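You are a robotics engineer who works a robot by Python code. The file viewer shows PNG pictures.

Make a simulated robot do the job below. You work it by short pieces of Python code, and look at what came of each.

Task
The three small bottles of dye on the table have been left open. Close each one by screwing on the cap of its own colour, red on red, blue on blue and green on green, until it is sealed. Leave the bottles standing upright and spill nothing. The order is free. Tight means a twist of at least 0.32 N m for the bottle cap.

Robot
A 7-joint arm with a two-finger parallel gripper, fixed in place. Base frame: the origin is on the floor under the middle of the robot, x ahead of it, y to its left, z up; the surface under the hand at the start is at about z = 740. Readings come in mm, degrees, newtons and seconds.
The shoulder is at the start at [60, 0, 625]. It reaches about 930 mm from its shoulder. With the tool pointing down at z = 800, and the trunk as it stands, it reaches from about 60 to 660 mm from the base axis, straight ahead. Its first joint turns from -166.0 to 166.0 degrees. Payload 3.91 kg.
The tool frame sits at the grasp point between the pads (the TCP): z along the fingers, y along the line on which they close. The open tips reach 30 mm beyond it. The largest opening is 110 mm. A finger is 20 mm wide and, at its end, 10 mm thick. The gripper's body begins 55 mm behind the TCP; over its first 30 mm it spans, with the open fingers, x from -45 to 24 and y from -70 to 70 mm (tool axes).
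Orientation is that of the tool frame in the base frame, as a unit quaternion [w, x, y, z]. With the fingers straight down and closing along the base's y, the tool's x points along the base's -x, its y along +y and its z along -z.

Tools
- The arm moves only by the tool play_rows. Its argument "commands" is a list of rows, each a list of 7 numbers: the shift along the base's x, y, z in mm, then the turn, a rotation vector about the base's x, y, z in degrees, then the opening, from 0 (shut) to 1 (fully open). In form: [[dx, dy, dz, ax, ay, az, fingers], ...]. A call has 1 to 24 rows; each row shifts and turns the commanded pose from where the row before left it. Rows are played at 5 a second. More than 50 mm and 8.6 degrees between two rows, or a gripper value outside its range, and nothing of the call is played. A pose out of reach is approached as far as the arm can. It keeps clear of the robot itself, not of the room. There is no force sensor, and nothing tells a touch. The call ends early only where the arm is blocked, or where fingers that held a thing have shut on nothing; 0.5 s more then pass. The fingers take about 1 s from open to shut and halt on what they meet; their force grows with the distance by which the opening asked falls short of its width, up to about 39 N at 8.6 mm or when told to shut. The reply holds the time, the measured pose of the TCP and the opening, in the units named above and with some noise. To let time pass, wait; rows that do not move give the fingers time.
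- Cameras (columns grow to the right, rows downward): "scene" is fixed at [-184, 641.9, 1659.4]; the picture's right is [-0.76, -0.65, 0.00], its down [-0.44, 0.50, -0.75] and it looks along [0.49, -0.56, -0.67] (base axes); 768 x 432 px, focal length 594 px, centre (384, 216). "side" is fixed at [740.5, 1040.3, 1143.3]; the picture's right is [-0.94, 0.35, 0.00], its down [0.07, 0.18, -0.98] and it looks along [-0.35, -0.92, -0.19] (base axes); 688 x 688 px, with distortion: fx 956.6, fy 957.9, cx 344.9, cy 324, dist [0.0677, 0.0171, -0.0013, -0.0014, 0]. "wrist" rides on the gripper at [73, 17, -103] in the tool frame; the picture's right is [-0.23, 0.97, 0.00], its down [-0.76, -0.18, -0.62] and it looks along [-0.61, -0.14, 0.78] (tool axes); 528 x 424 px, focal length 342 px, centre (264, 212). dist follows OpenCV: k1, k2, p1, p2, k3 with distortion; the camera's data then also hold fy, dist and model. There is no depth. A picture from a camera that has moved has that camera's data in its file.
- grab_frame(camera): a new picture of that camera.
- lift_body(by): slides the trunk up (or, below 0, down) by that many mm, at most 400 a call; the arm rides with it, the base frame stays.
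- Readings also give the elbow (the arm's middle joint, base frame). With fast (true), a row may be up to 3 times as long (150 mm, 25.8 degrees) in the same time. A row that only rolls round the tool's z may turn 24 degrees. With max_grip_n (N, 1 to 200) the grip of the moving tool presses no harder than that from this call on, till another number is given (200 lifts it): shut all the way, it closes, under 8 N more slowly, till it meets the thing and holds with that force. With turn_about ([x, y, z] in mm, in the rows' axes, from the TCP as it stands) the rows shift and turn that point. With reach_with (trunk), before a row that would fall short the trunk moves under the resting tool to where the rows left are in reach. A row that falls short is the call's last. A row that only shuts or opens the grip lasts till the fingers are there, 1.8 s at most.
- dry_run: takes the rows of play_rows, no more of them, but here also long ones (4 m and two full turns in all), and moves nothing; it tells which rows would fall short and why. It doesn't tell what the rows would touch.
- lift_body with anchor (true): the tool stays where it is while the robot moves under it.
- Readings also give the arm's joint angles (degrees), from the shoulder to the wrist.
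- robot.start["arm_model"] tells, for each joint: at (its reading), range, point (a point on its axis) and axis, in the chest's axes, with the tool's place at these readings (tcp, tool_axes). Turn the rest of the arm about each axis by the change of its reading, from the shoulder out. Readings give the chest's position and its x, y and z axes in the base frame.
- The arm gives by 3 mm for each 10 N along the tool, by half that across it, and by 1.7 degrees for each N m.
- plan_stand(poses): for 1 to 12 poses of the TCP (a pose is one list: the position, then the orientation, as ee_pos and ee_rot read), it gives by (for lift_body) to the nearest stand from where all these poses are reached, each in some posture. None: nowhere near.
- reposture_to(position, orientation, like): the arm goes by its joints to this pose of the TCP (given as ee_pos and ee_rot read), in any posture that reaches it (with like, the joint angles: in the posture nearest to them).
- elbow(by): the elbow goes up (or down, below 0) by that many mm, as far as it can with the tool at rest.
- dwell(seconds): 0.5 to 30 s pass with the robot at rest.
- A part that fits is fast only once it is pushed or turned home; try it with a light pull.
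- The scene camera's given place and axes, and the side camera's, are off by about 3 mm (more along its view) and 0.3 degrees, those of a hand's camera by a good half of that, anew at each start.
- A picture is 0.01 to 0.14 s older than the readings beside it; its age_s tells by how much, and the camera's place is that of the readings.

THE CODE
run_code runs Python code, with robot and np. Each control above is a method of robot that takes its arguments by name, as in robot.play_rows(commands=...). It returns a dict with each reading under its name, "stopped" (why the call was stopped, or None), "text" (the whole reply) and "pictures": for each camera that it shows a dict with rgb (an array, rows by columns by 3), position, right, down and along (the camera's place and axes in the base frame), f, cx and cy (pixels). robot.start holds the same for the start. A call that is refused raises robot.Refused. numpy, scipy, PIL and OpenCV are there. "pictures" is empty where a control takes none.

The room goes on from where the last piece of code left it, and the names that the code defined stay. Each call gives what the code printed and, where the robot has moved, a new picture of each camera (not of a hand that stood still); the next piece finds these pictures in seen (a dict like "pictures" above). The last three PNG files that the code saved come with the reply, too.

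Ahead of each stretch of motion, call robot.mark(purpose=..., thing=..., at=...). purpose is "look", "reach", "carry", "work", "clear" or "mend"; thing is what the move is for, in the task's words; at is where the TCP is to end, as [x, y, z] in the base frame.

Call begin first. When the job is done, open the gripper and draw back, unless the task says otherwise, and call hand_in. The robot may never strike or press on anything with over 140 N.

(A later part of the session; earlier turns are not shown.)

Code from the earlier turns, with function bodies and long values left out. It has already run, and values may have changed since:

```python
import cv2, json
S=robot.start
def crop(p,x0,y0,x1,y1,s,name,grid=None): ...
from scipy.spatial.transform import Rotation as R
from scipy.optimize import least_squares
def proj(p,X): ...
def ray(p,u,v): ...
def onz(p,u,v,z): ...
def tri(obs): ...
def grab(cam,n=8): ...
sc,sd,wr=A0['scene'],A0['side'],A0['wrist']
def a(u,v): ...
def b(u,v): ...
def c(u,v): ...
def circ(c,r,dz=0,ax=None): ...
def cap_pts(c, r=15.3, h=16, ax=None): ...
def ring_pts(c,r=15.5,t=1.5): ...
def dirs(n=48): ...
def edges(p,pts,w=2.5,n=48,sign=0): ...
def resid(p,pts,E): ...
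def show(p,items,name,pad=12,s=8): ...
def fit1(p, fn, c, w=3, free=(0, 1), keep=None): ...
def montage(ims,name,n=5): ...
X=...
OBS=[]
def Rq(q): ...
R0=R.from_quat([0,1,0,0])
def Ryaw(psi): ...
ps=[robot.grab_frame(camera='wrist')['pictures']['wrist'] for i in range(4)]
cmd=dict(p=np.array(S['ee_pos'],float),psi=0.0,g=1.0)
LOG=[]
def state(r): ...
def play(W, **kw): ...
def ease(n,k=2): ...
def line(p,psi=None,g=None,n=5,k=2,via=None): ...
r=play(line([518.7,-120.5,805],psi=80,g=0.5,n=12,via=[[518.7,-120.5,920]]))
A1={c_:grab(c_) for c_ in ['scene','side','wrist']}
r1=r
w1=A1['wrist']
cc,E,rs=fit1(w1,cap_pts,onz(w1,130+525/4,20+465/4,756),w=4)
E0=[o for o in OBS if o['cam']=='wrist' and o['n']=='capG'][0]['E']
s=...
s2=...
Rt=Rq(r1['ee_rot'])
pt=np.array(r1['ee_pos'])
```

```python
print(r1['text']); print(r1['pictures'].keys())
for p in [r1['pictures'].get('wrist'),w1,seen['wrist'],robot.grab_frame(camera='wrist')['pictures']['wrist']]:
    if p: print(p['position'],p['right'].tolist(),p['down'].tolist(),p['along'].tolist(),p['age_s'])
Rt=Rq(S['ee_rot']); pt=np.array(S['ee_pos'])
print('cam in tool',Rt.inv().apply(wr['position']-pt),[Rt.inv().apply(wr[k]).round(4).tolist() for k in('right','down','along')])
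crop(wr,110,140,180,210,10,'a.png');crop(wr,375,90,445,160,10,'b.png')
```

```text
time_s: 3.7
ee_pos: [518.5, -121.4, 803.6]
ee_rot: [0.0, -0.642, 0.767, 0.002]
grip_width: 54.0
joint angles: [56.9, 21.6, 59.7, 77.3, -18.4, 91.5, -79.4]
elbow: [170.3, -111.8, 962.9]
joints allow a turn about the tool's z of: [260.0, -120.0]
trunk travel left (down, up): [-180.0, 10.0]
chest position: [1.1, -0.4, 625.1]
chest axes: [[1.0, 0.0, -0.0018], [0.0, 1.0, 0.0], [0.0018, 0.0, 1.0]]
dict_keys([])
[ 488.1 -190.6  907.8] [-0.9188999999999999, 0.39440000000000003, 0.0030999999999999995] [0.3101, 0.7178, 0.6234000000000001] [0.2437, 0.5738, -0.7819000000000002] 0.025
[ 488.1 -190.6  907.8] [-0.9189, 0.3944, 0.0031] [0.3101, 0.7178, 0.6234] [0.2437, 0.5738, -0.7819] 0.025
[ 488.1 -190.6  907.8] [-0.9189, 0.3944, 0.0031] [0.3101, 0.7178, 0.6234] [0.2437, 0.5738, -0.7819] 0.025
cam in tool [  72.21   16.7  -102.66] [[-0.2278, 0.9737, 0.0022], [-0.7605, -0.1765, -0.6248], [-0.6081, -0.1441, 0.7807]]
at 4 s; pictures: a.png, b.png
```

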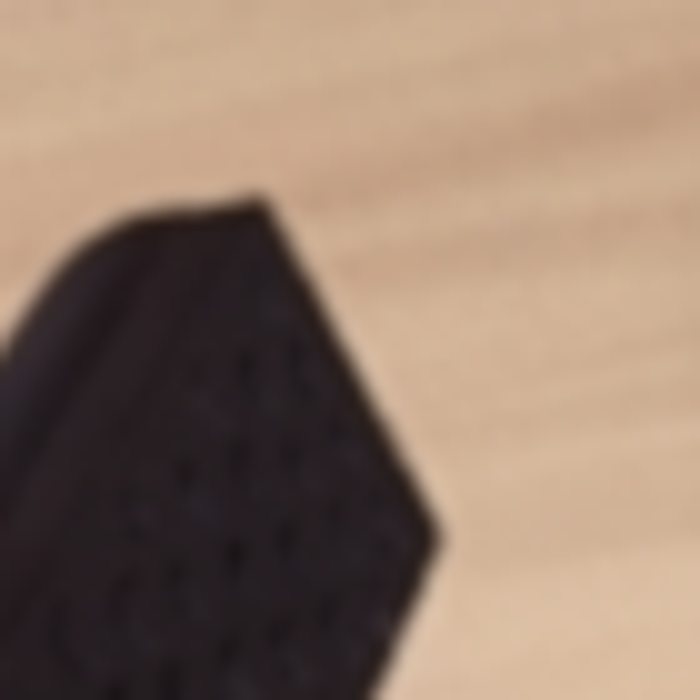

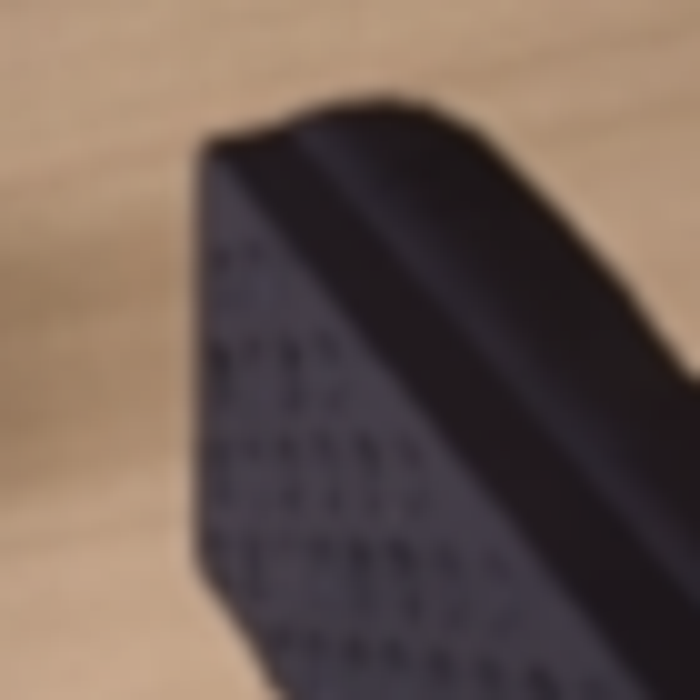

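```python
def Rcam(p): return R.from_matrix(np.stack([p['right'],p['down'],p['along']],1))
HE=[(S,wr),(r1,w1)]
def handeye():
    global cT,RT
    cs=[Rq(r['ee_rot']).inv().apply(p['position']-np.array(r['ee_pos'])) for r,p in HE]
    cT=np.clip((np.sum(cs,0)+3*np.array([73,17,-103]))/(len(cs)+3),[72.5,16.5,-103.5],[73.5,17.5,-102.5])
    RT=R.concatenate([Rq(r['ee_rot']).inv()*Rcam(p) for r,p in HE]).mean()
handeye()
def tool(p):
    Rt=Rcam(p)*RT.inv(); return p['position']-Rt.apply(cT),Rt
def tstate(p):
    t,Rt=tool(p); M=Rt.as_matrix(); psi=np.degrees(np.arctan2(-M[1,0],-M[0,0])); psi=cmd['psi']+(psi-cmd['psi']+180)%360-180
    print('tool',t,'err',t-cmd['p'],'psi %.3f err %.3f'%(psi,psi-cmd['psi']),'tilt',np.degrees(M[:2,2])); return t,psi
def corr(p,e):
    q=dict(p); Rc=Rcam(p); q['position']=p['position']+Rc.apply(e[:3]); M=(Rc*R.from_rotvec(np.radians(e[3:6]))).as_matrix()
    q['right'],q['down'],q['along']=M[:,0],M[:,1],M[:,2]; return q
# fingertip corners: (camera, picture, wrist picture of same moment, sx, sy, half gap index, extra, u, v, sigma)
FP=[('wrist',wr,wr,1,-1,0,0,136.3,159.3,.4),('wrist',wr,wr,-1,-1,0,0,154.4,194.0,.4),('wrist',wr,wr,1,1,0,0,395.0,103.9,.4),('wrist',wr,wr,-1,1,0,0,394.7,146.2,.4),
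 ('wrist',w1,w1,1,1,1,0,130+779/4,20+398/4,.5),('wrist',w1,w1,1,-1,1,0,130+264/4,20+507/4,.5),('wrist',w1,w1,-1,-1,1,0,130+321/4,20+650/4,.5),
 ('side',sd,wr,-1,-1,0,0,230+182/5,130+853/5,.5),('side',sd,wr,1,-1,0,0,230+259/5,130+848/5,.5),
 ('side',A1['side'],w1,-1,-1,1,0,125+288/8,360+608/8,.5),('side',A1['side'],w1,-1,1,1,0,125+642/8,360+586/8,.5)]
PT=[('scene',sc,'ringR',*a(798,332)[1:],.3),('scene',sc,'ringG',*a(401,641)[1:],.3),('scene',sc,'ringB',*a(354,118)[1:],.3),('side',A1['side'],'ringB',125+209/8,360+443/8,.4)]
OBS=[o for o in OBS if not (o['n'][0]=='r' and (o['cam']=='scene' or o['n']=='ringB'))]
names=list(X)
def unpack(x):
    d=dict(scene=x[0:6],side=x[6:12],wrist=x[12:18],zt=x[18],r=x[19],h=x[20],zr=x[21],rr=x[22],fw=x[23],fz=x[24],gap=x[25:27],bias=dict(scene=x[27],side=x[28],wrist=x[29]))
    for i,n in enumerate(names): d[n]=np.array([x[30+2*i],x[31+2*i],x[18]+x[20] if n[0]=='c' else x[21]])
    return d
def cost(x):
    d=unpack(x); out=[d['scene']/[3,3,5,.3,.3,.3],d['side']/[3,3,5,.3,.3,.3],d['wrist']/[1.7,1.7,2.5,.17,.17,.17],[(d['zt']-740)/2,(d['fw']-10)/.5,(d['fz']-30)/.4,(d['gap'][0]-55)/.4,(d['gap'][1]-27.3)/.5],x[27:30]/.3]
    for o in OBS:
        pts=cap_pts(d[o['n']],d['r'],d['h']) if o['n'][0]=='c' else ring_pts(d[o['n']],d['rr'])
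        rs=resid(corr(o['p'],d[o['cam']]),pts[::2],o['E'])-d['bias'][o['cam']]
        rs=np.sign(rs)*np.sqrt(2*.16*(np.sqrt(1+rs**2/.16)-1))
        out.append(rs/(1.5 if o['cam']=='wrist' else 1.0))
    for cn,p,pw,sx,sy,gi,ex,u,v,sg in FP:
        t,Rt=tool(pw); P=t+Rt.apply([sx*d['fw'],sy*(d['gap'][gi]+ex),d['fz']]); out.append((proj(corr(p,d[cn]),P)[0]-[u,v])/sg)
    for cn,p,n,u,v,sg in PT: out.append((proj(corr(p,d[cn]),d[n])[0]-[u,v])/sg)
    return np.concatenate(out)
xb=np.r_[np.zeros(18),740,15.3,16,845,15.5,10,30,55,27.3,0,0,0,np.ravel([X[n][:2] for n in names])]
def bundle():
    global xb,D
    s=least_squares(cost,xb,x_scale='jac',max_nfev=20); xb=s.x; D=unpack(xb); sg=unpack(np.sqrt(np.diag(np.linalg.inv(s.jac.T@s.jac))))
    for k in D: print(k,D[k] if k=='bias' else np.round(D[k],2),'+-','' if k=='bias' else np.round(sg[k],2))
    return s
s=bundle(); print(s.fun[-30:]); tstate(w1)
```

```text
scene [-0.42  0.38  5.09  0.11  0.11 -0.15] +- [2.38 2.27 3.23 0.1  0.11 0.14]
side [-0.91 -0.39  3.63  0.08  0.11 -0.12] +- [2.05 1.86 2.43 0.09 0.1  0.09]
wrist [-0.17  1.63  1.88  0.18  0.12 -0.03] +- [0.26 0.35 0.73 0.09 0.08 0.07]
zt 740.34 +- 0.59
r 15.21 +- 0.17
h 15.9 +- 0.38
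zr 846.09 +- 0.52
rr 15.39 +- 0.19
fw 9.53 +- 0.09
fz 30.01 +- 0.38
gap [55.47 27.6 ] +- [0.26 0.16]
bias {'scene': np.float64(0.09577246361554323), 'side': np.float64(0.1258048719967685), 'wrist': np.float64(0.20512256747645047)} +- 
capR [509.74  38.75 756.24] +- [0.38 0.45 0.97]
capG [ 519.05 -120.28  756.24] +- [0.2  0.24 0.97]
capB [509.77 197.94 756.24] +- [0.51 0.73 0.97]
ringR [390.43   9.7  846.09] +- [0.3  0.28 0.52]
ringG [390.41 188.95 846.09] +- [0.59 0.83 0.52]
ringB [580.65  30.89 846.09] +- [0.53 0.86 0.52]
[ 0.16  0.59  0.17 -0.23 -0.15  0.11 -0.04  0.27 -0.37 -0.85  0.36 -0.15
  0.27  0.66  0.47  0.03 -0.59  0.24 -0.19 -0.19  1.07 -0.11 -0.58  0.06
 -0.19  0.29 -0.12  0.2  -0.05 -0.44]
tool [ 517.34 -121.68  804.6 ] err [-1.36 -1.18 -0.4 ] psi 79.900 err -0.100 tilt [-0.23  0.1 ]
at 4 s; pictures: none, as the robot has not moved
```

```python
r=play(line([520.3,-119.2,774.7],g=0.42,n=4)+[[520.3,-119.2,774.7,80,0]])
def look(n=6):
    return {c_:grab(c_,n) for c_ in ['scene','side','wrist']}
A2=look(); r2=r; HE.append((r,A2['wrist'])); tstate(A2['wrist'])
crop(A2['wrist'],180,70,350,230,6,'a.png'); crop(A2['side'],125,380,235,490,8,'b.png')
```

```text
t 5.7 pos [520.0, -119.5, 774.3] cmd [ 520.3 -119.2  774.7] psi 80.02 cmd 80.00 tilt(deg) -0.10 -0.24 grip 29.3 stopped None
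  joints [57.6, 21.4, 59.1, 82.5, -18.6, 86.3, -78.9] elbow [172.1, -115.7, 967.7] chest [1.1, -0.4, 625.1]
tool [ 520.07 -119.42  773.89] err [-0.23 -0.22 -0.81] psi 79.874 err -0.126 tilt [-0.29 -0.31]
at 6 s; pictures: scene, wrist, side, a.png, b.png
```

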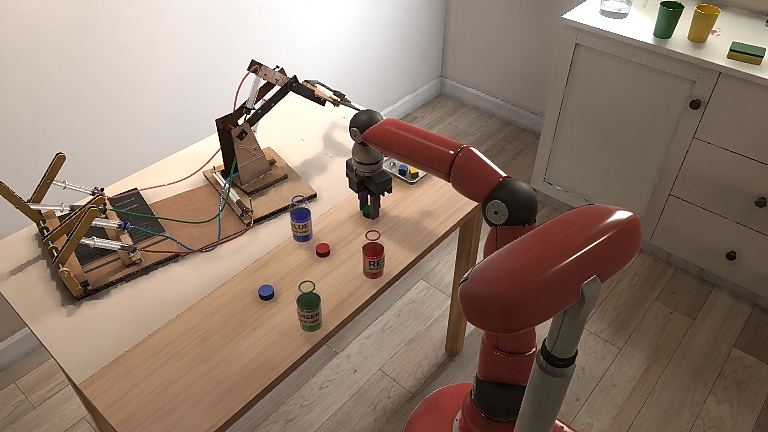

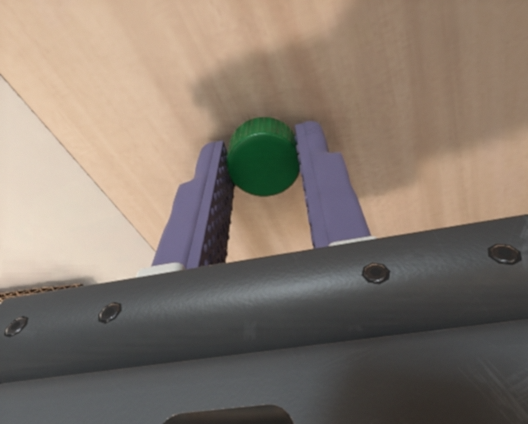

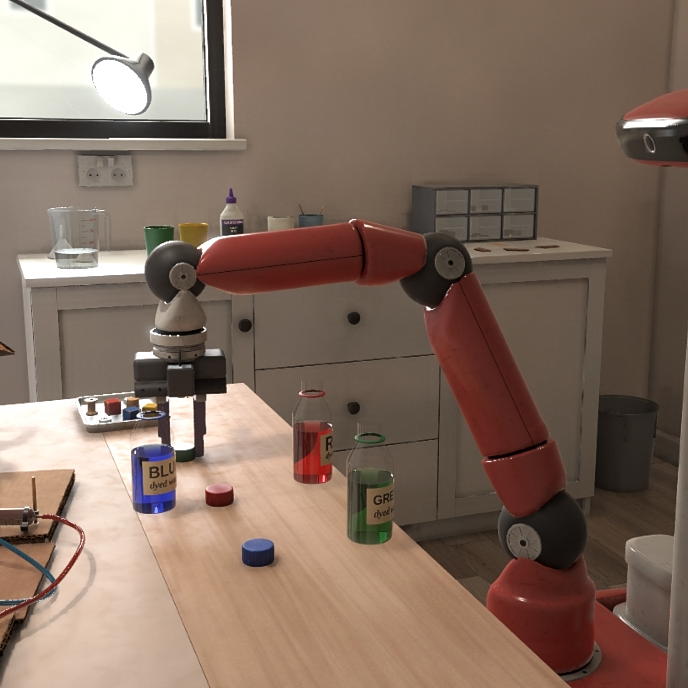

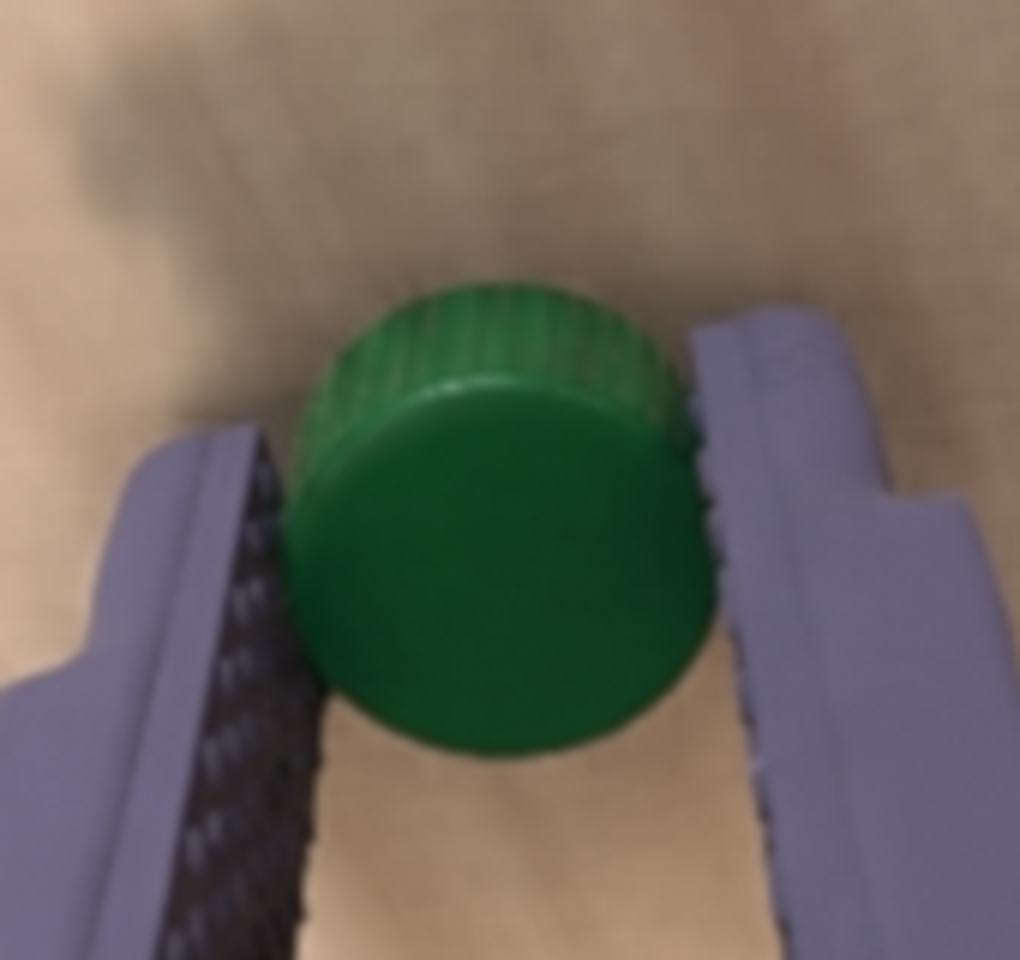

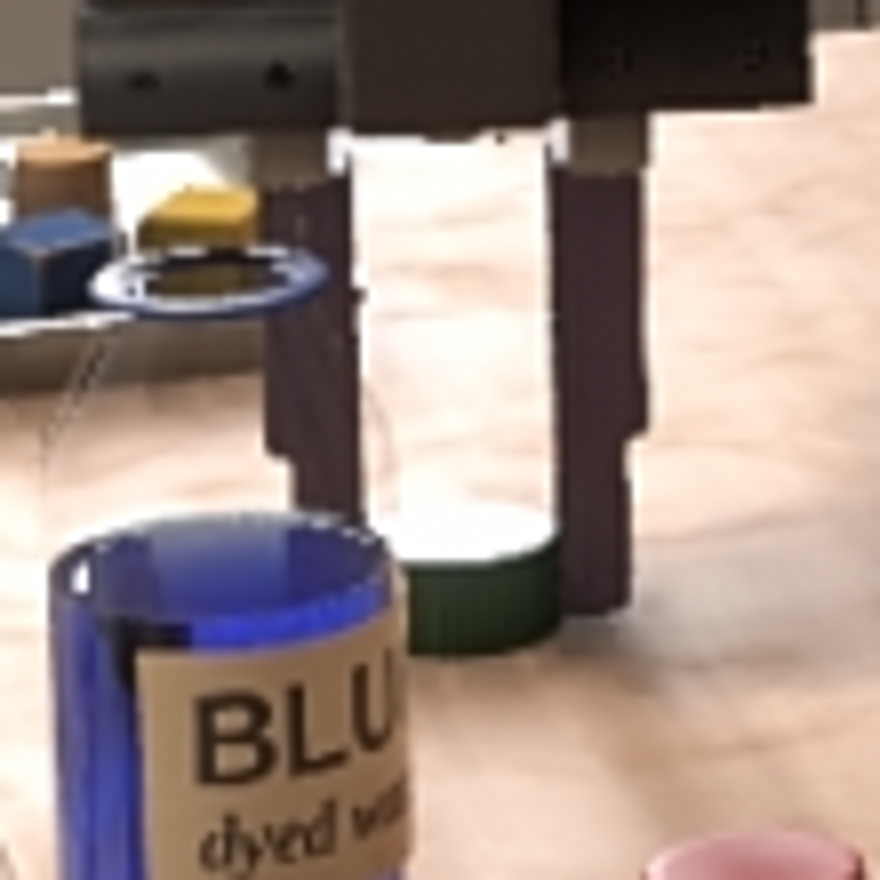

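```python
handeye(); print(cT)
for r_,p_ in HE: print(Rq(r_['ee_rot']).inv().apply(p_['position']-np.array(r_['ee_pos'])),np.degrees((RT.inv()*Rq(r_['ee_rot']).inv()*Rcam(p_)).as_rotvec()))
def toolcam(p):
    # wrist camera in an upright hand frame (tool frame turned by R0, TCP at the origin)
    q=dict(p); q['position']=R0.apply(cT); M=(R0*RT).as_matrix(); q['right'],q['down'],q['along']=M[:,0],M[:,1],M[:,2]; return corr(q,D['wrist'])
def inhand(p,z=None,name=None,c0=(0,0,-18)):
    q=toolcam(p); fn=lambda c:cap_pts(c,D['r'],D['h'])
    keep=lambda E:(E[:,2]<0.7)&(E[:,2]>-0.85)&~((E[:,2]<-0.55)&(E[:,3]>0))
    cc,E,rs=fit1(q,fn,c0,w=5,keep=keep)
    s=least_squares(lambda x:resid(q,fn(x),E)-D['bias']['wrist'],cc,loss='soft_l1',f_scale=.3)
    print('in hand (free)',s.x,'sd %.2f'%s.fun.std(),'uv',proj(q,s.x)[0]); out=s.x
    if z is not None:
        s=least_squares(lambda x:resid(q,fn([x[0],x[1],z]),E)-x[2],[*cc[:2],0],loss='soft_l1',f_scale=.3); print('in hand (z fixed)',s.x,'sd %.2f'%s.fun.std()); out=np.array([*s.x[:2],z])
    if name: show(q,[(fn(out),E)],name)
    return out
inhand(A2['wrist'],756.2-774.1,'a.png')
AM=S['arm_model']
def fk(r):
    Rm=R.identity(); t=np.zeros(3)
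    for q,q0,P,ax in zip(r['joint angles'],AM['at'],AM['point'],AM['axis']):
        Rj=R.from_rotvec(np.radians(q-q0)*np.array(ax)/np.linalg.norm(ax)); t=t+Rm.apply(np.array(P)-Rj.apply(P)); Rm=Rm*Rj
    C=np.array(r['chest axes']).T
    pos=C@(Rm.apply(AM['tcp'])+t)+r['chest position']; M=C@Rm.as_matrix()@np.array(AM['tool_axes']).T
    return pos,np.degrees(np.arctan2(-M[1,0],-M[0,0])),np.degrees(M[:2,2])
for r_ in (S,r1,r2): print(fk(r_),r_['ee_pos'])
for ps_ in (110,120,130):
    print(ps_,robot.dry_run(commands=[[0,0,140,0,0,20,0],[-130,308,0,0,0,ps_-20,0],[0,0,-20,0,0,0,0],[0,0,0,0,0,-170,0],[0,0,0,0,0,-170,0]])['text'])
```

```text
[  72.83   17.12 -103.16]
[  72.21   16.7  -102.66] [-0.15 -0.07 -0.07]
[  73.2    18.06 -104.33] [ 0.06  0.06 -0.07]
[  72.56   16.97 -102.97] [0.09 0.01 0.14]
in hand (free) [  0.9   -0.12 -19.34] sd 0.19 uv [263.94 167.74]
in hand (z fixed) [0.12 0.06 0.65] sd 0.18
(array([406.34, -27.32, 974.04]), np.float64(-0.07206722928398157), array([-0.04,  0.  ])) [407.3, -25.4, 974.0]
(array([ 517.18, -122.17,  805.01]), np.float64(79.90524396862355), array([-0.21,  0.18])) [518.5, -121.4, 803.6]
(array([ 518.41, -122.02,  775.19]), np.float64(79.80061943496968), array([-0.02, -0.27])) [520.0, -119.5, 774.3]
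110 every row is in reach
120 every row is in reach
130 every row is in reach
at 6 s; pictures: scene, wrist, side, a.png
```

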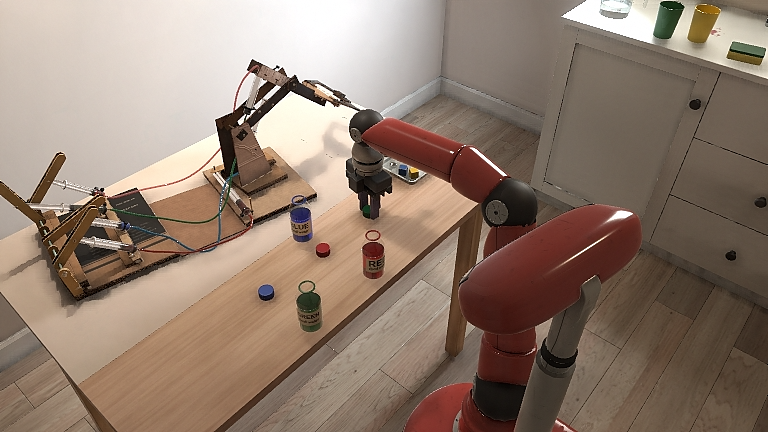

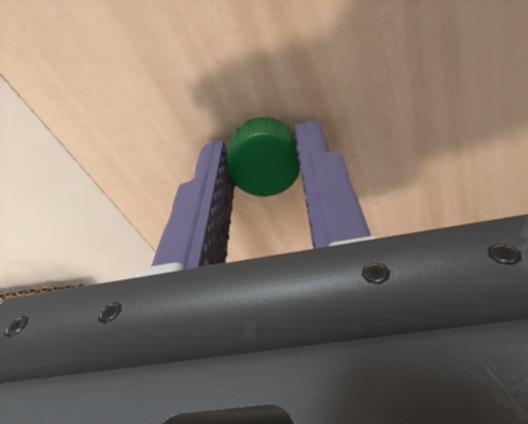

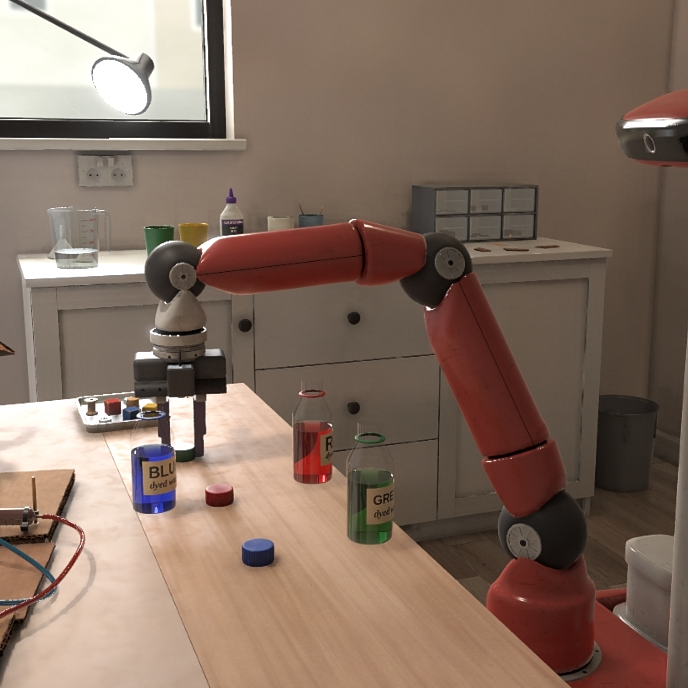

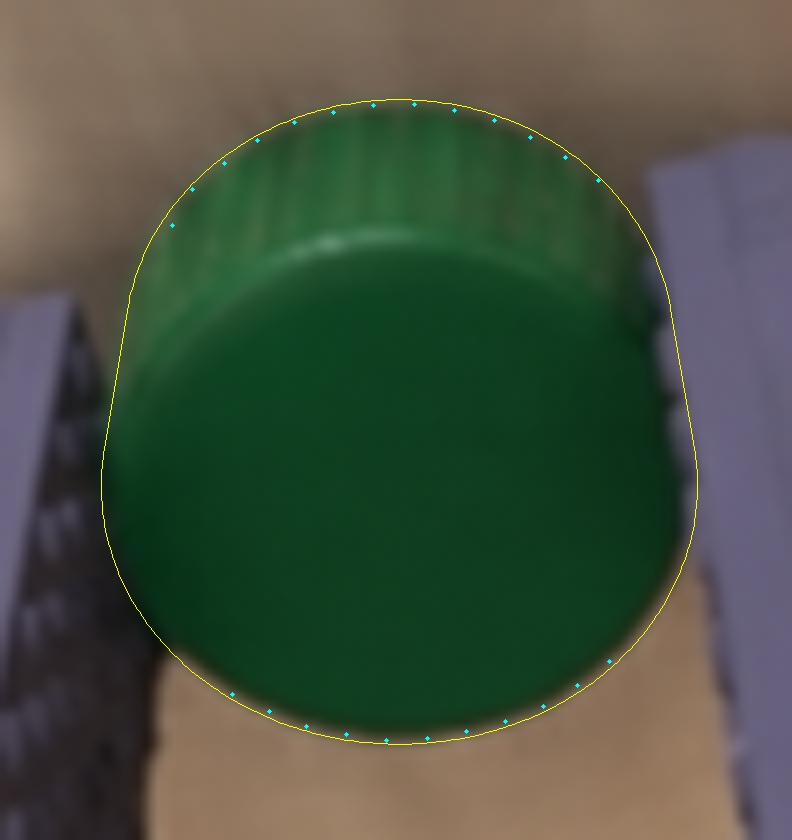

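```python
robot.mark(purpose='carry',thing='green cap',at=[390.4,189,890])
r=play(line([390.6,189.2,912],psi=190,n=15,via=[[520.3,-119.2,930],[420,120,945]]))
print(r['text'])
A3=look(); r3=r; HE.append((r,A3['wrist'])); handeye(); tstate(A3['wrist'])
crop(A3['wrist'],180,40,350,220,6,'a.png'); crop(A3['side'],330,370,410,460,11,'b.png'); crop(A3['scene'],275,245,335,310,14,'c.png')
```

```text
t 9.6 pos [389.3, 188.3, 912.3] cmd [390.6 189.2 912. ] psi 189.87 cmd 190.00 tilt(deg) 0.11 0.01 grip 29.3 stopped None
  joints [41.5, 16.7, 93.9, 73.6, -17.3, 106.7, -142.5] elbow [161.9, -39.9, 985.4] chest [1.2, 1.3, 625.5]
time_s: 9.6
ee_pos: [389.3, 188.3, 912.3]
ee_rot: [0.0, 0.996, 0.086, 0.001]
grip_width: 29.3
joint angles: [41.5, 16.7, 93.9, 73.6, -17.3, 106.7, -142.5]
elbow: [161.9, -39.9, 985.4]
joints allow a turn about the tool's z of: [330.0, -40.0]
trunk travel left (down, up): [-180.0, 10.0]
chest position: [1.2, 1.3, 625.5]
chest axes: [[1.0, 0.0, -0.0014], [0.0, 1.0, -0.0015], [0.0014, 0.0015, 1.0]]
tool [390.04 188.32 913.2 ] err [-0.56 -0.88  1.2 ] psi 189.952 err -0.048 tilt [-0.05  0.08]
at 10 s; pictures: scene, wrist, side, a.png, b.png, c.png
```

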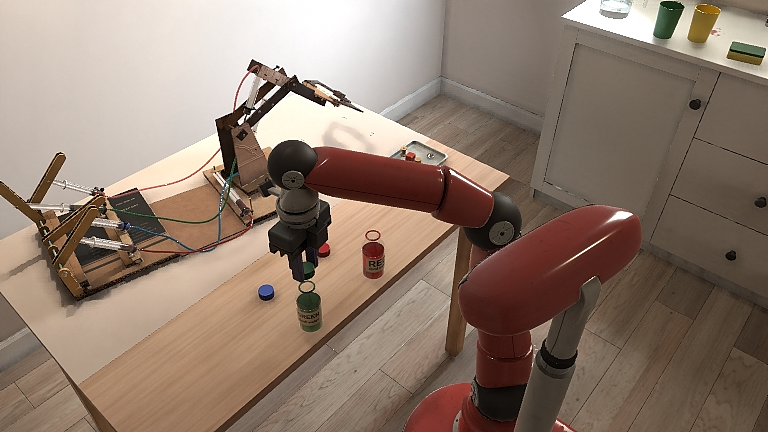

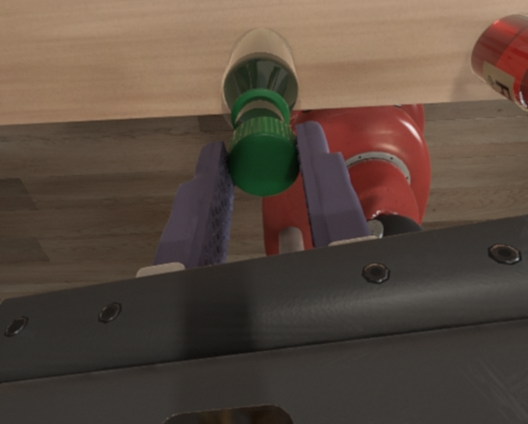

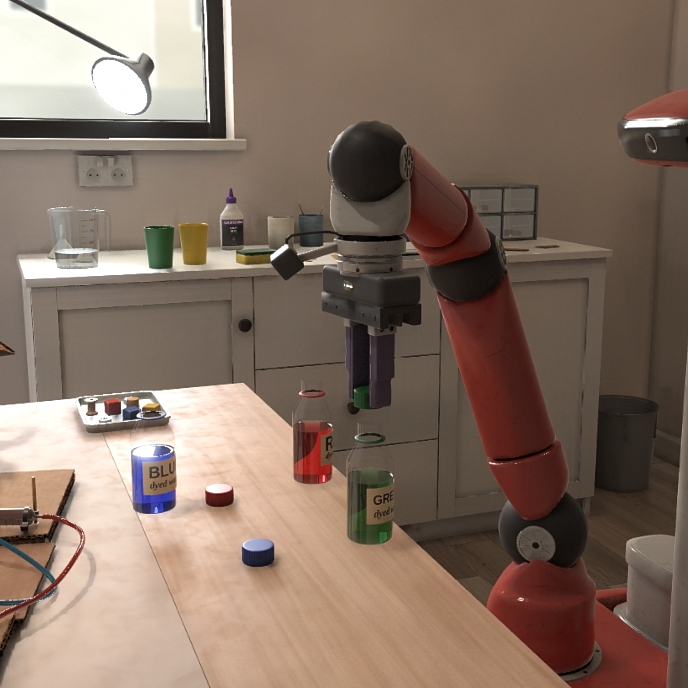

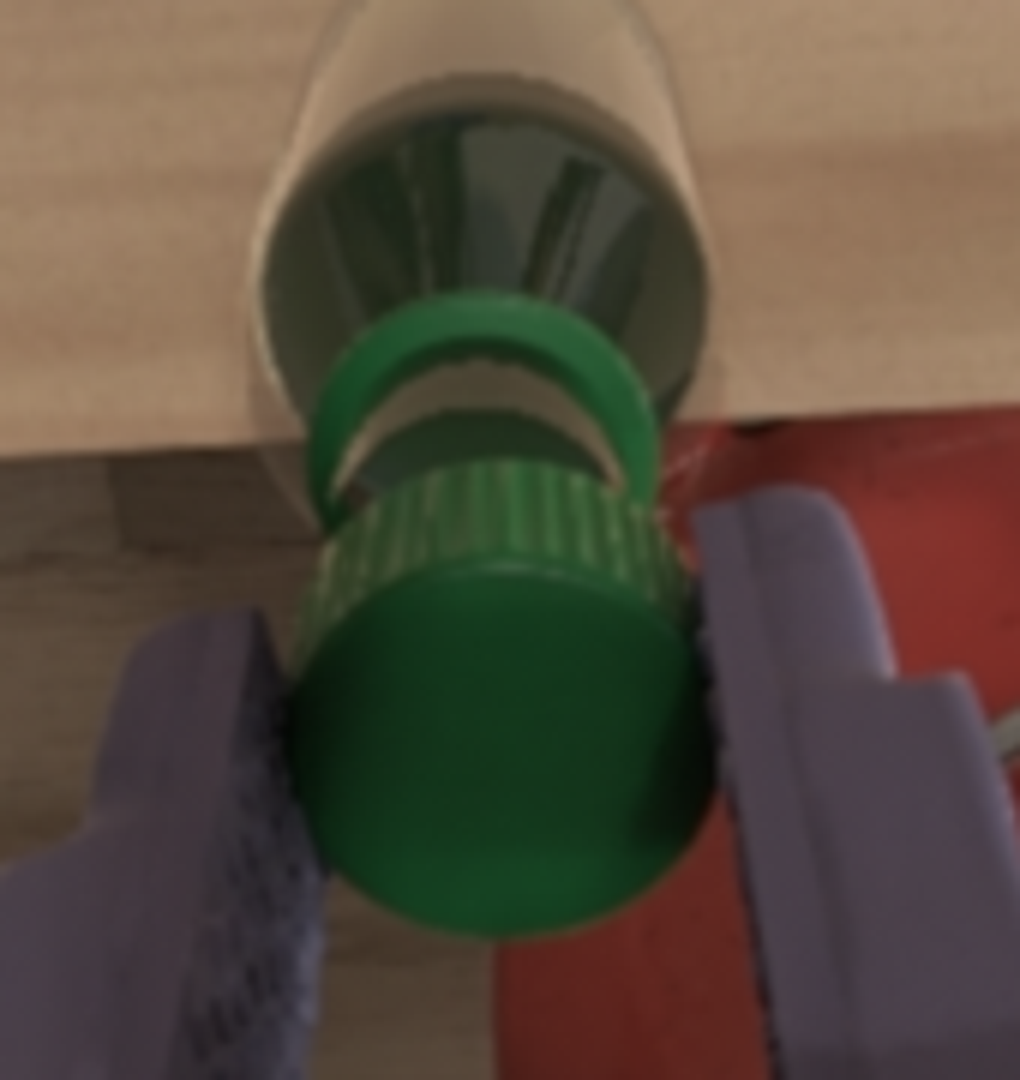

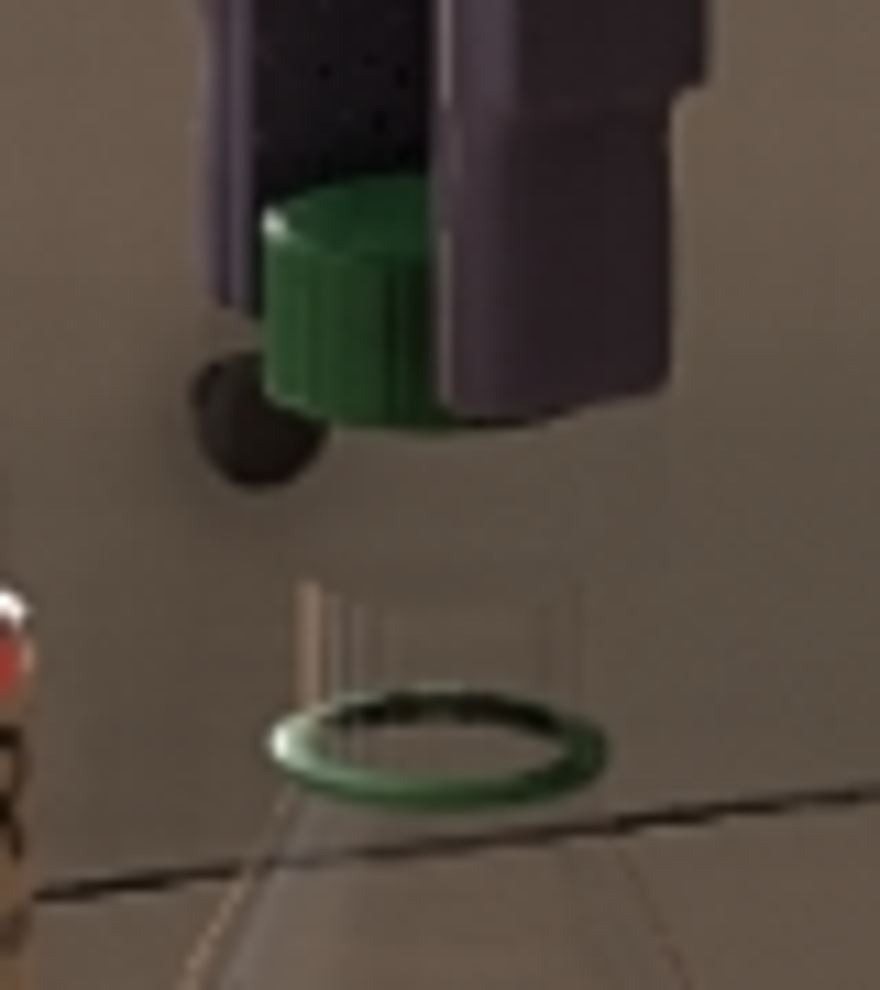

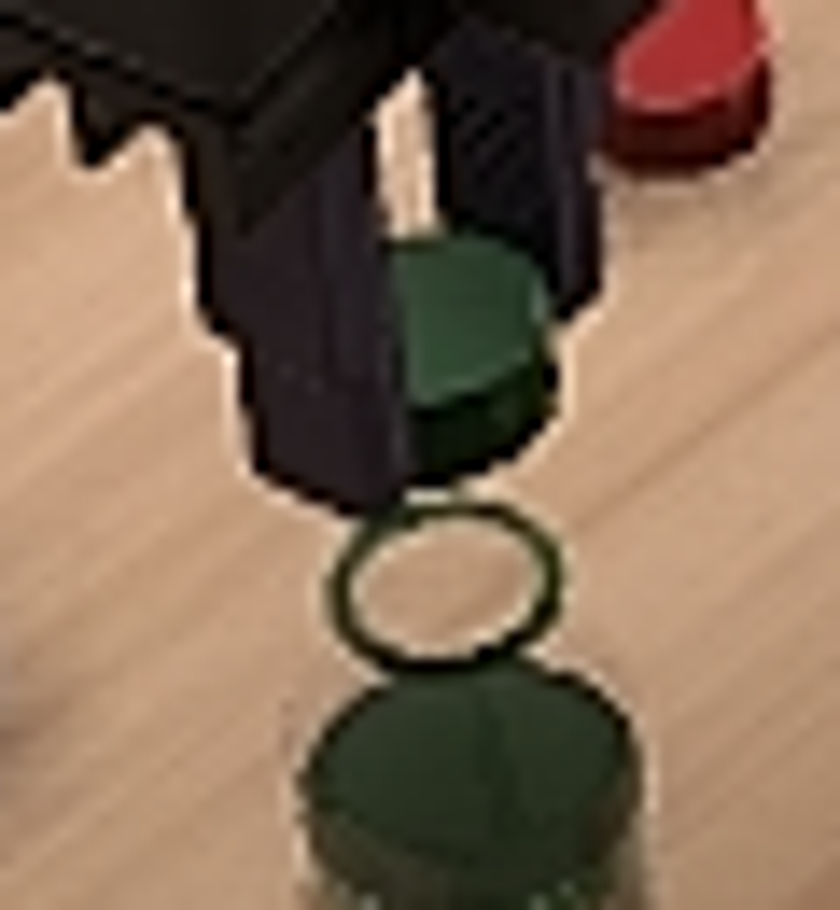

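```python
w3=A3['wrist']
def ringfit(p,n,name=None,add=True,w=4):
    q=corr(p,D['wrist']); fn=lambda c:ring_pts(c,D['rr'])
    cc,E,rs=fit1(q,fn,D[n],w=w,keep=lambda E:E[:,3]<0.1)
    s=least_squares(lambda x:resid(q,fn([x[0],x[1],D['zr']]),E)-x[2],[*cc[:2],0],loss='soft_l1',f_scale=.3); print('ring',s.x,'sd %.2f'%s.fun.std(),len(E))
    if add: OBS.append(dict(cam='wrist',p=p,n=n,E=E))
    if name: show(q,[(fn([*s.x[:2],D['zr']]),E)],name)
    return s.x
ringfit(w3,'ringG','a.png'); ih=inhand(w3,-18.0)
s=bundle()
t,Rt=tool(w3); Cc=t+(Rt*R0.inv()).apply(inhand(w3,-18.0)); print('cap top',Cc)
q=corr(A3['side'],D['side'])
neck=np.vstack([circ(D['ringG'],13,1),circ(D['ringG'],13,15.5)])
show(q,[(cap_pts(Cc,D['r'],D['h']),None),(ring_pts(D['ringG'],D['rr']),None),(neck,None)],'b.png',s=12);
```

```text
ring [390.13 189.99  -0.08] sd 0.40 25
in hand (free) [  0.22  -0.04 -18.43] sd 0.60 uv [263.8  167.33]
in hand (z fixed) [-0.01  0.02  0.34] sd 0.60
scene [-0.93  0.67  3.18  0.11  0.13 -0.16] +- [2.25 2.25 2.75 0.1  0.1  0.14]
side [-0.16  0.24  2.32  0.12  0.08 -0.13] +- [1.81 1.67 2.13 0.08 0.09 0.09]
wrist [-0.32  1.78  1.74  0.21  0.17 -0.03] +- [0.25 0.34 0.7  0.08 0.08 0.06]
zt 740.12 +- 0.57
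r 15.24 +- 0.17
h 15.92 +- 0.38
zr 846.04 +- 0.51
rr 15.39 +- 0.18
fw 9.54 +- 0.09
fz 30.0 +- 0.38
gap [55.56 27.65] +- [0.24 0.16]
bias {'scene': np.float64(0.09757002355764609), 'side': np.float64(0.12859059655971902), 'wrist': np.float64(0.19966839959903696)} +- 
capR [509.77  39.04 756.04] +- [0.34 0.39 0.95]
capG [ 519.11 -120.17  756.04] +- [0.19 0.23 0.95]
capB [509.76 198.52 756.04] +- [0.41 0.55 0.95]
ringR [390.37   9.81 846.04] +- [0.25 0.25 0.51]
ringG [390.29 189.86 846.04] +- [0.28 0.25 0.51]
ringB [580.78  31.33 846.04] +- [0.5  0.8  0.51]
in hand (free) [  0.29  -0.07 -18.47] sd 0.57 uv [263.8  167.31]
in hand (z fixed) [ 0.03 -0.01  0.34] sd 0.57
cap top [389.98 188.35 895.2 ]
at 10 s; pictures: a.png, b.png
```

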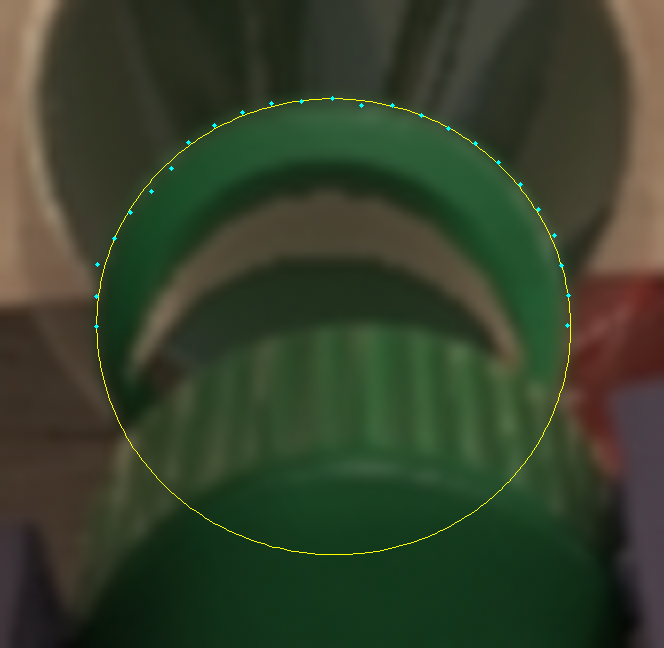

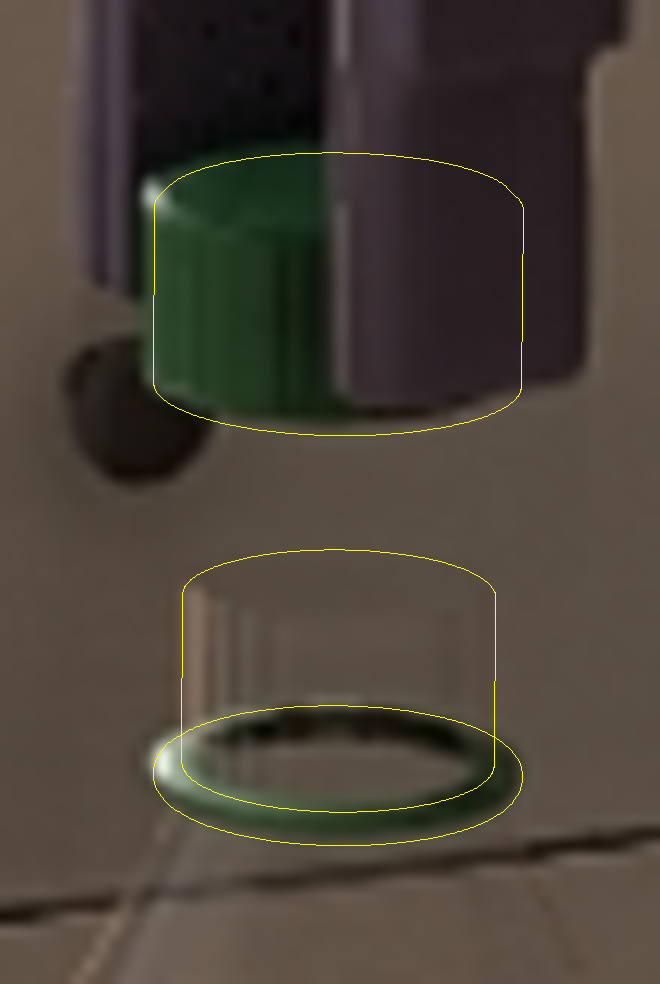

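```python
W=[[390.6,190.0,907,197,0],[390.6,190.5,901,205,0],[390.6,190.5,896,210,0],[390.6,190.5,892,210,0],[390.6,190.5,888.5,210,0],[390.6,190.5,886,210,0]]
r=play(W)
def status(n,box=None):
    global A
    A=look(); t,psi=tstate(A['wrist']); print('fk',fk(r)); inhand(A['wrist'],-18.0)
    u,v=proj(corr(A['side'],D['side']),D[n])[0].astype(int); crop(A['side'],u-45,v-50,u+45,v+120,6,'b.png')
    crop(A['wrist'],170,0,360,220,5,'a.png'); HIST.append((dict(cmd),r,A)); return A
HIST=[]
A4=status('ringG')
```

```text
t 11.1 pos [390.3, 190.2, 886.1] cmd [390.6 190.5 886. ] psi 210.02 cmd 210.00 tilt(deg) -0.08 -0.14 grip 29.3 stopped None
  joints [43.5, 21.9, 101.5, 79.5, -22.2, 104.1, -156.9] elbow [182.9, -63.9, 975.1] chest [1.2, 1.1, 625.5]
tool [389.39 188.46 888.14] err [-1.21 -2.04  2.14] psi 210.092 err 0.092 tilt [-0.08 -0.27]
fk (array([389.4 , 189.22, 888.73]), np.float64(-149.87807217953778), array([-0.  , -0.14]))
in hand (free) [  0.42  -0.01 -18.65] sd 0.29 uv [264.02 167.33]
in hand (z fixed) [0.07 0.07 0.4 ] sd 0.30
at 11 s; pictures: scene, wrist, side, b.png, a.png
```

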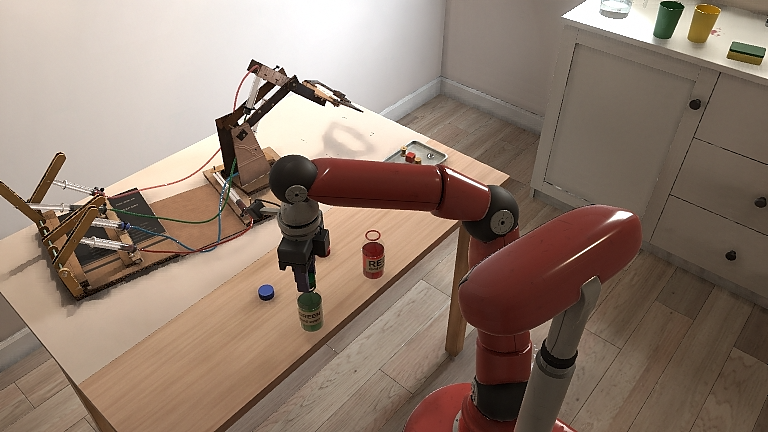

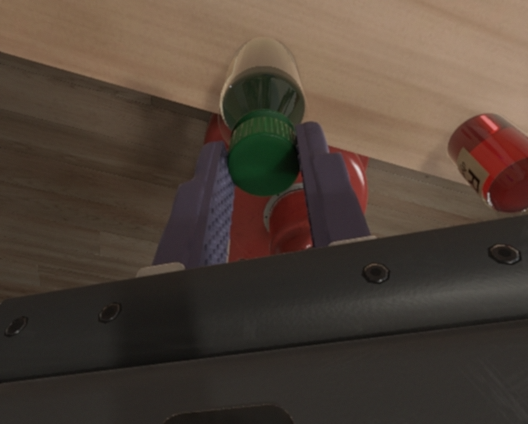

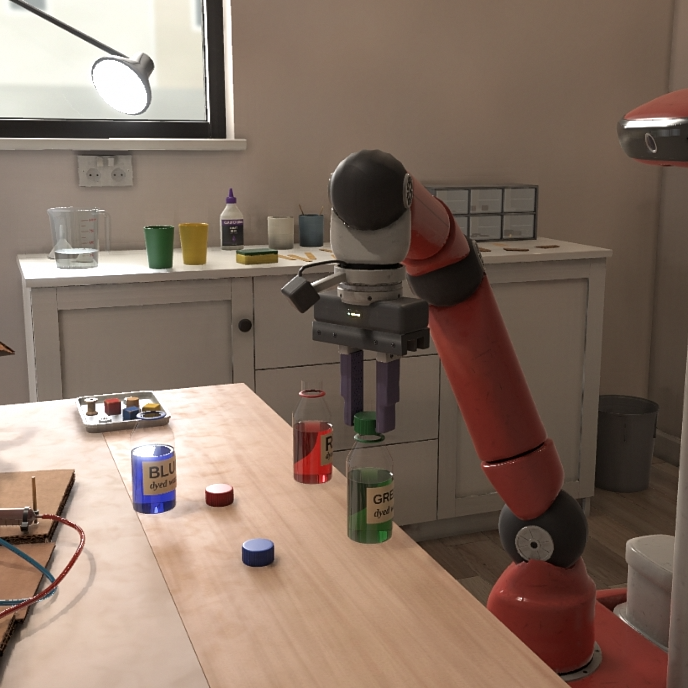

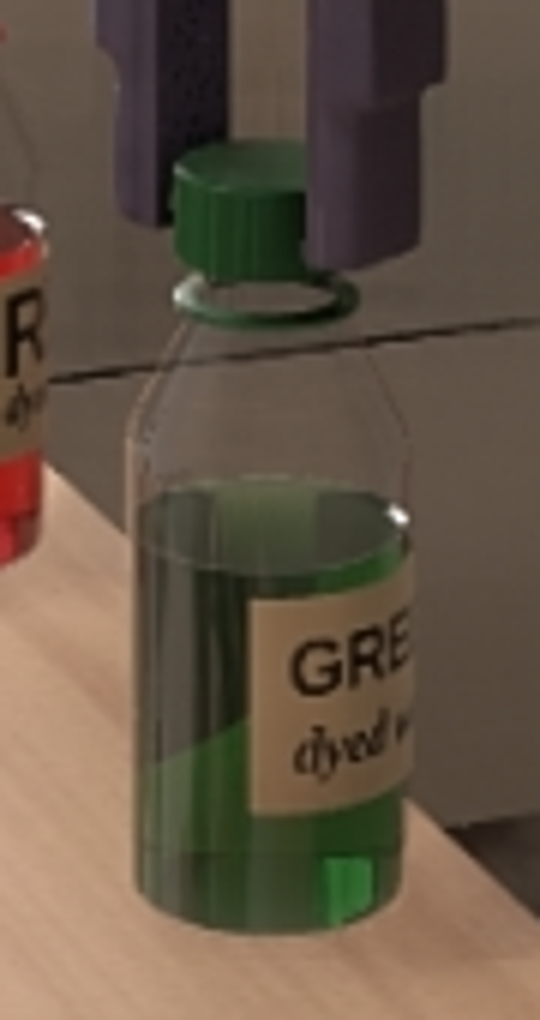

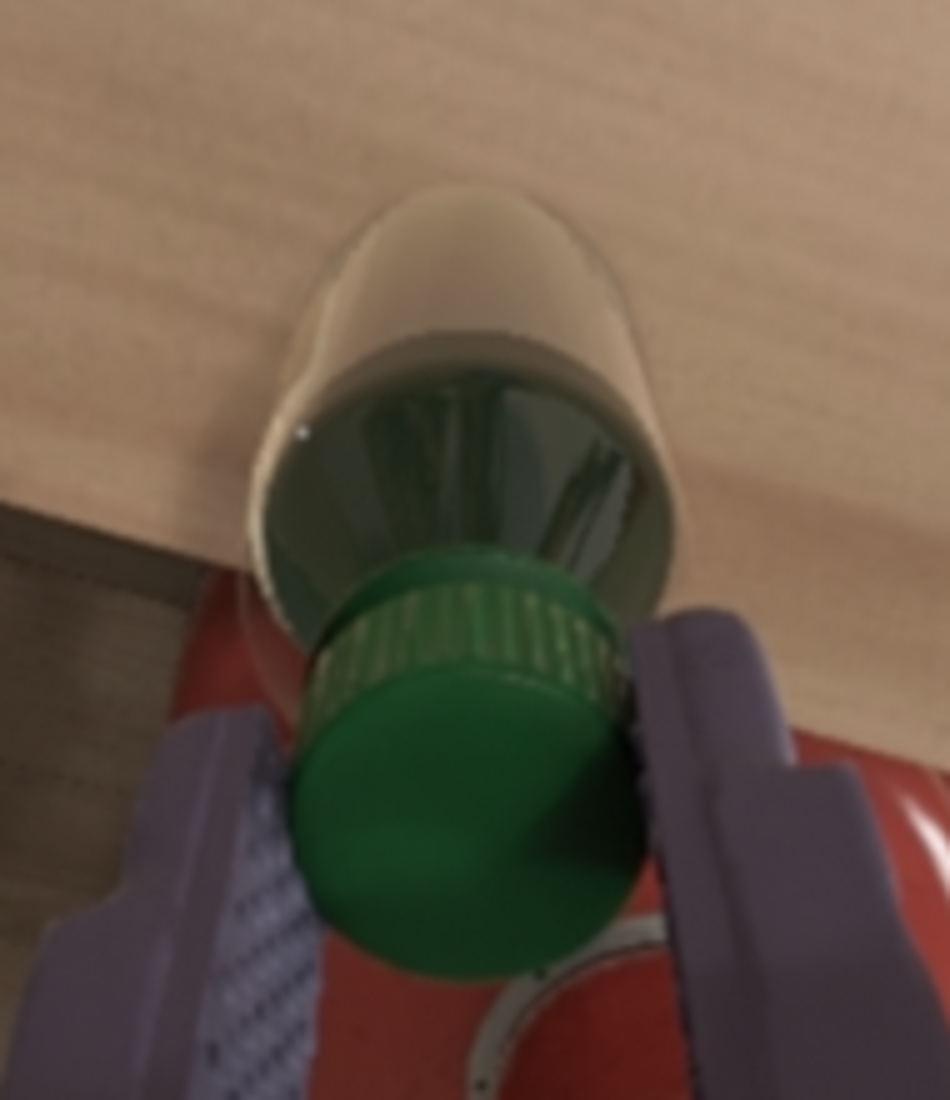

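```python
def shift(p,q,box,g=(0,0)):
    x0,y0,x1,y1=box
    a_=p['rgb'].mean(2).astype(np.float32); b_=q['rgb'].mean(2).astype(np.float32)
    Wm=np.array([[1,0,x0+g[0]],[0,1,y0+g[1]]],np.float32)
    cc,Wm=cv2.findTransformECC(a_[y0:y1,x0:x1],b_,Wm,cv2.MOTION_TRANSLATION,(3,100,1e-6),None,1)
    return np.round([Wm[0,2]-x0,Wm[1,2]-y0,cc],2)
for nm,bx in dict(label=(362,484,392,528),bottom=(346,528,395,548),ring=(352,439,388,449),red=(290,420,336,486),shoulder=(343,450,358,480)).items(): print(nm,shift(A3['side'],A4['side'],bx))
print('scene',shift(A3['scene'],A4['scene'],(296,305,326,335)),shift(A3['scene'],A4['scene'],(358,228,390,282)))
def pair(ps,box,s,name):
    x0,y0,x1,y1=box
    montage([cv2.resize(np.clip(p['rgb'][y0:y1,x0:x1],0,255).astype(np.uint8),None,fx=s,fy=s,interpolation=cv2.INTER_CUBIC) for p in ps],name)
pair([A3['side'],A4['side']],(335,400,405,555),7,'a.png')
```

```text
label [-0.05 -0.81  0.99]
bottom [ 0.02 -0.87  1.  ]
ring [-0.74 -0.48  0.83]
red [ 0. -0.  1.]
shoulder [-0.33 -0.25  0.95]
scene [ 0.93 -0.44  0.95] [-0.  0.  1.]
at 11 s; pictures: a.png
```

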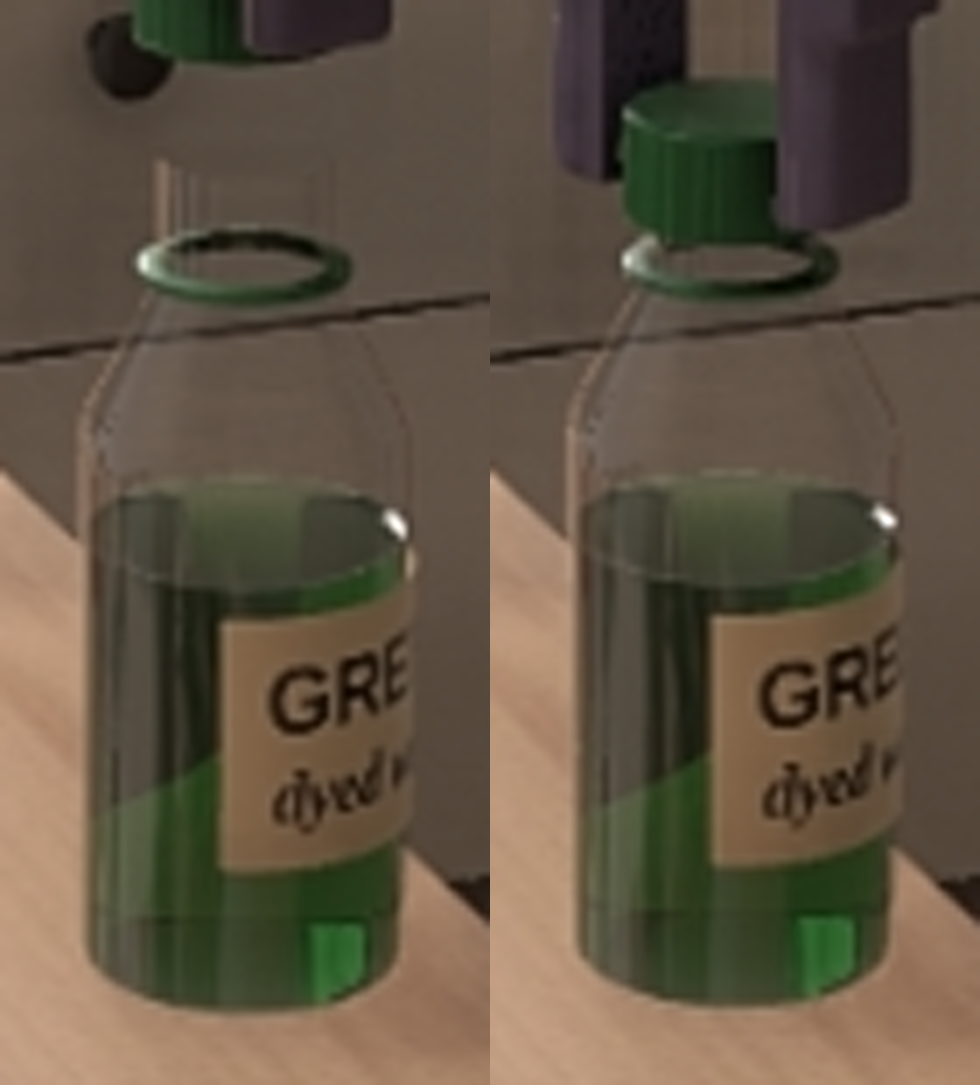

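```python
robot.mark(purpose='work',thing='green cap',at=[390.2,189.2,882])
def turnrows(steps,g=0):
    W=[];p=cmd['p'].copy();psi=cmd['psi']
    for st in steps:
        if np.isscalar(st): st=(st,0,0,0)
        psi-=st[0]; p=p+np.array(st[1:]); W.append([*p,psi,g])
    return W
r=play(turnrows([(0,-0.2,-0.6,-2.5),(5,-0.2,-0.7,-2),(8,0,0,-2),14,18,18,18,18,14,7]))
A5=status('ringG')
for nm,bx in dict(label=(362,484,392,528),bottom=(346,528,395,548)).items():
    try: print(nm,shift(A4['side'],A5['side'],bx))
    except Exception as e: print(nm,'lost')
```

```text
t 13.5 pos [388.2, 188.6, 886.7] cmd [390.2 189.2 879.5] psi 90.32 cmd 90.00 tilt(deg) 0.32 0.00 grip 29.3 stopped None
  joints [46.5, 2.3, 79.0, 80.4, -2.4, 98.8, -58.2] elbow [105.3, 9.3, 998.3] chest [0.7, 1.6, 625.7]
tool [389.05 188.24 886.17] err [-1.15 -0.96  6.67] psi 90.354 err 0.354 tilt [ 0.31 -0.03]
fk (array([388.07, 187.96, 887.6 ]), np.float64(90.30747441314735), array([0.42, 0.07]))
in hand (free) [  0.44  -0.01 -18.66] sd 0.33 uv [264.03 167.36]
in hand (z fixed) [0.09 0.07 0.4 ] sd 0.33
label [ 0.34 -0.27  0.97]
bottom [ 0.21 -0.21  0.99]
at 13 s; pictures: scene, wrist, side, b.png, a.png
```

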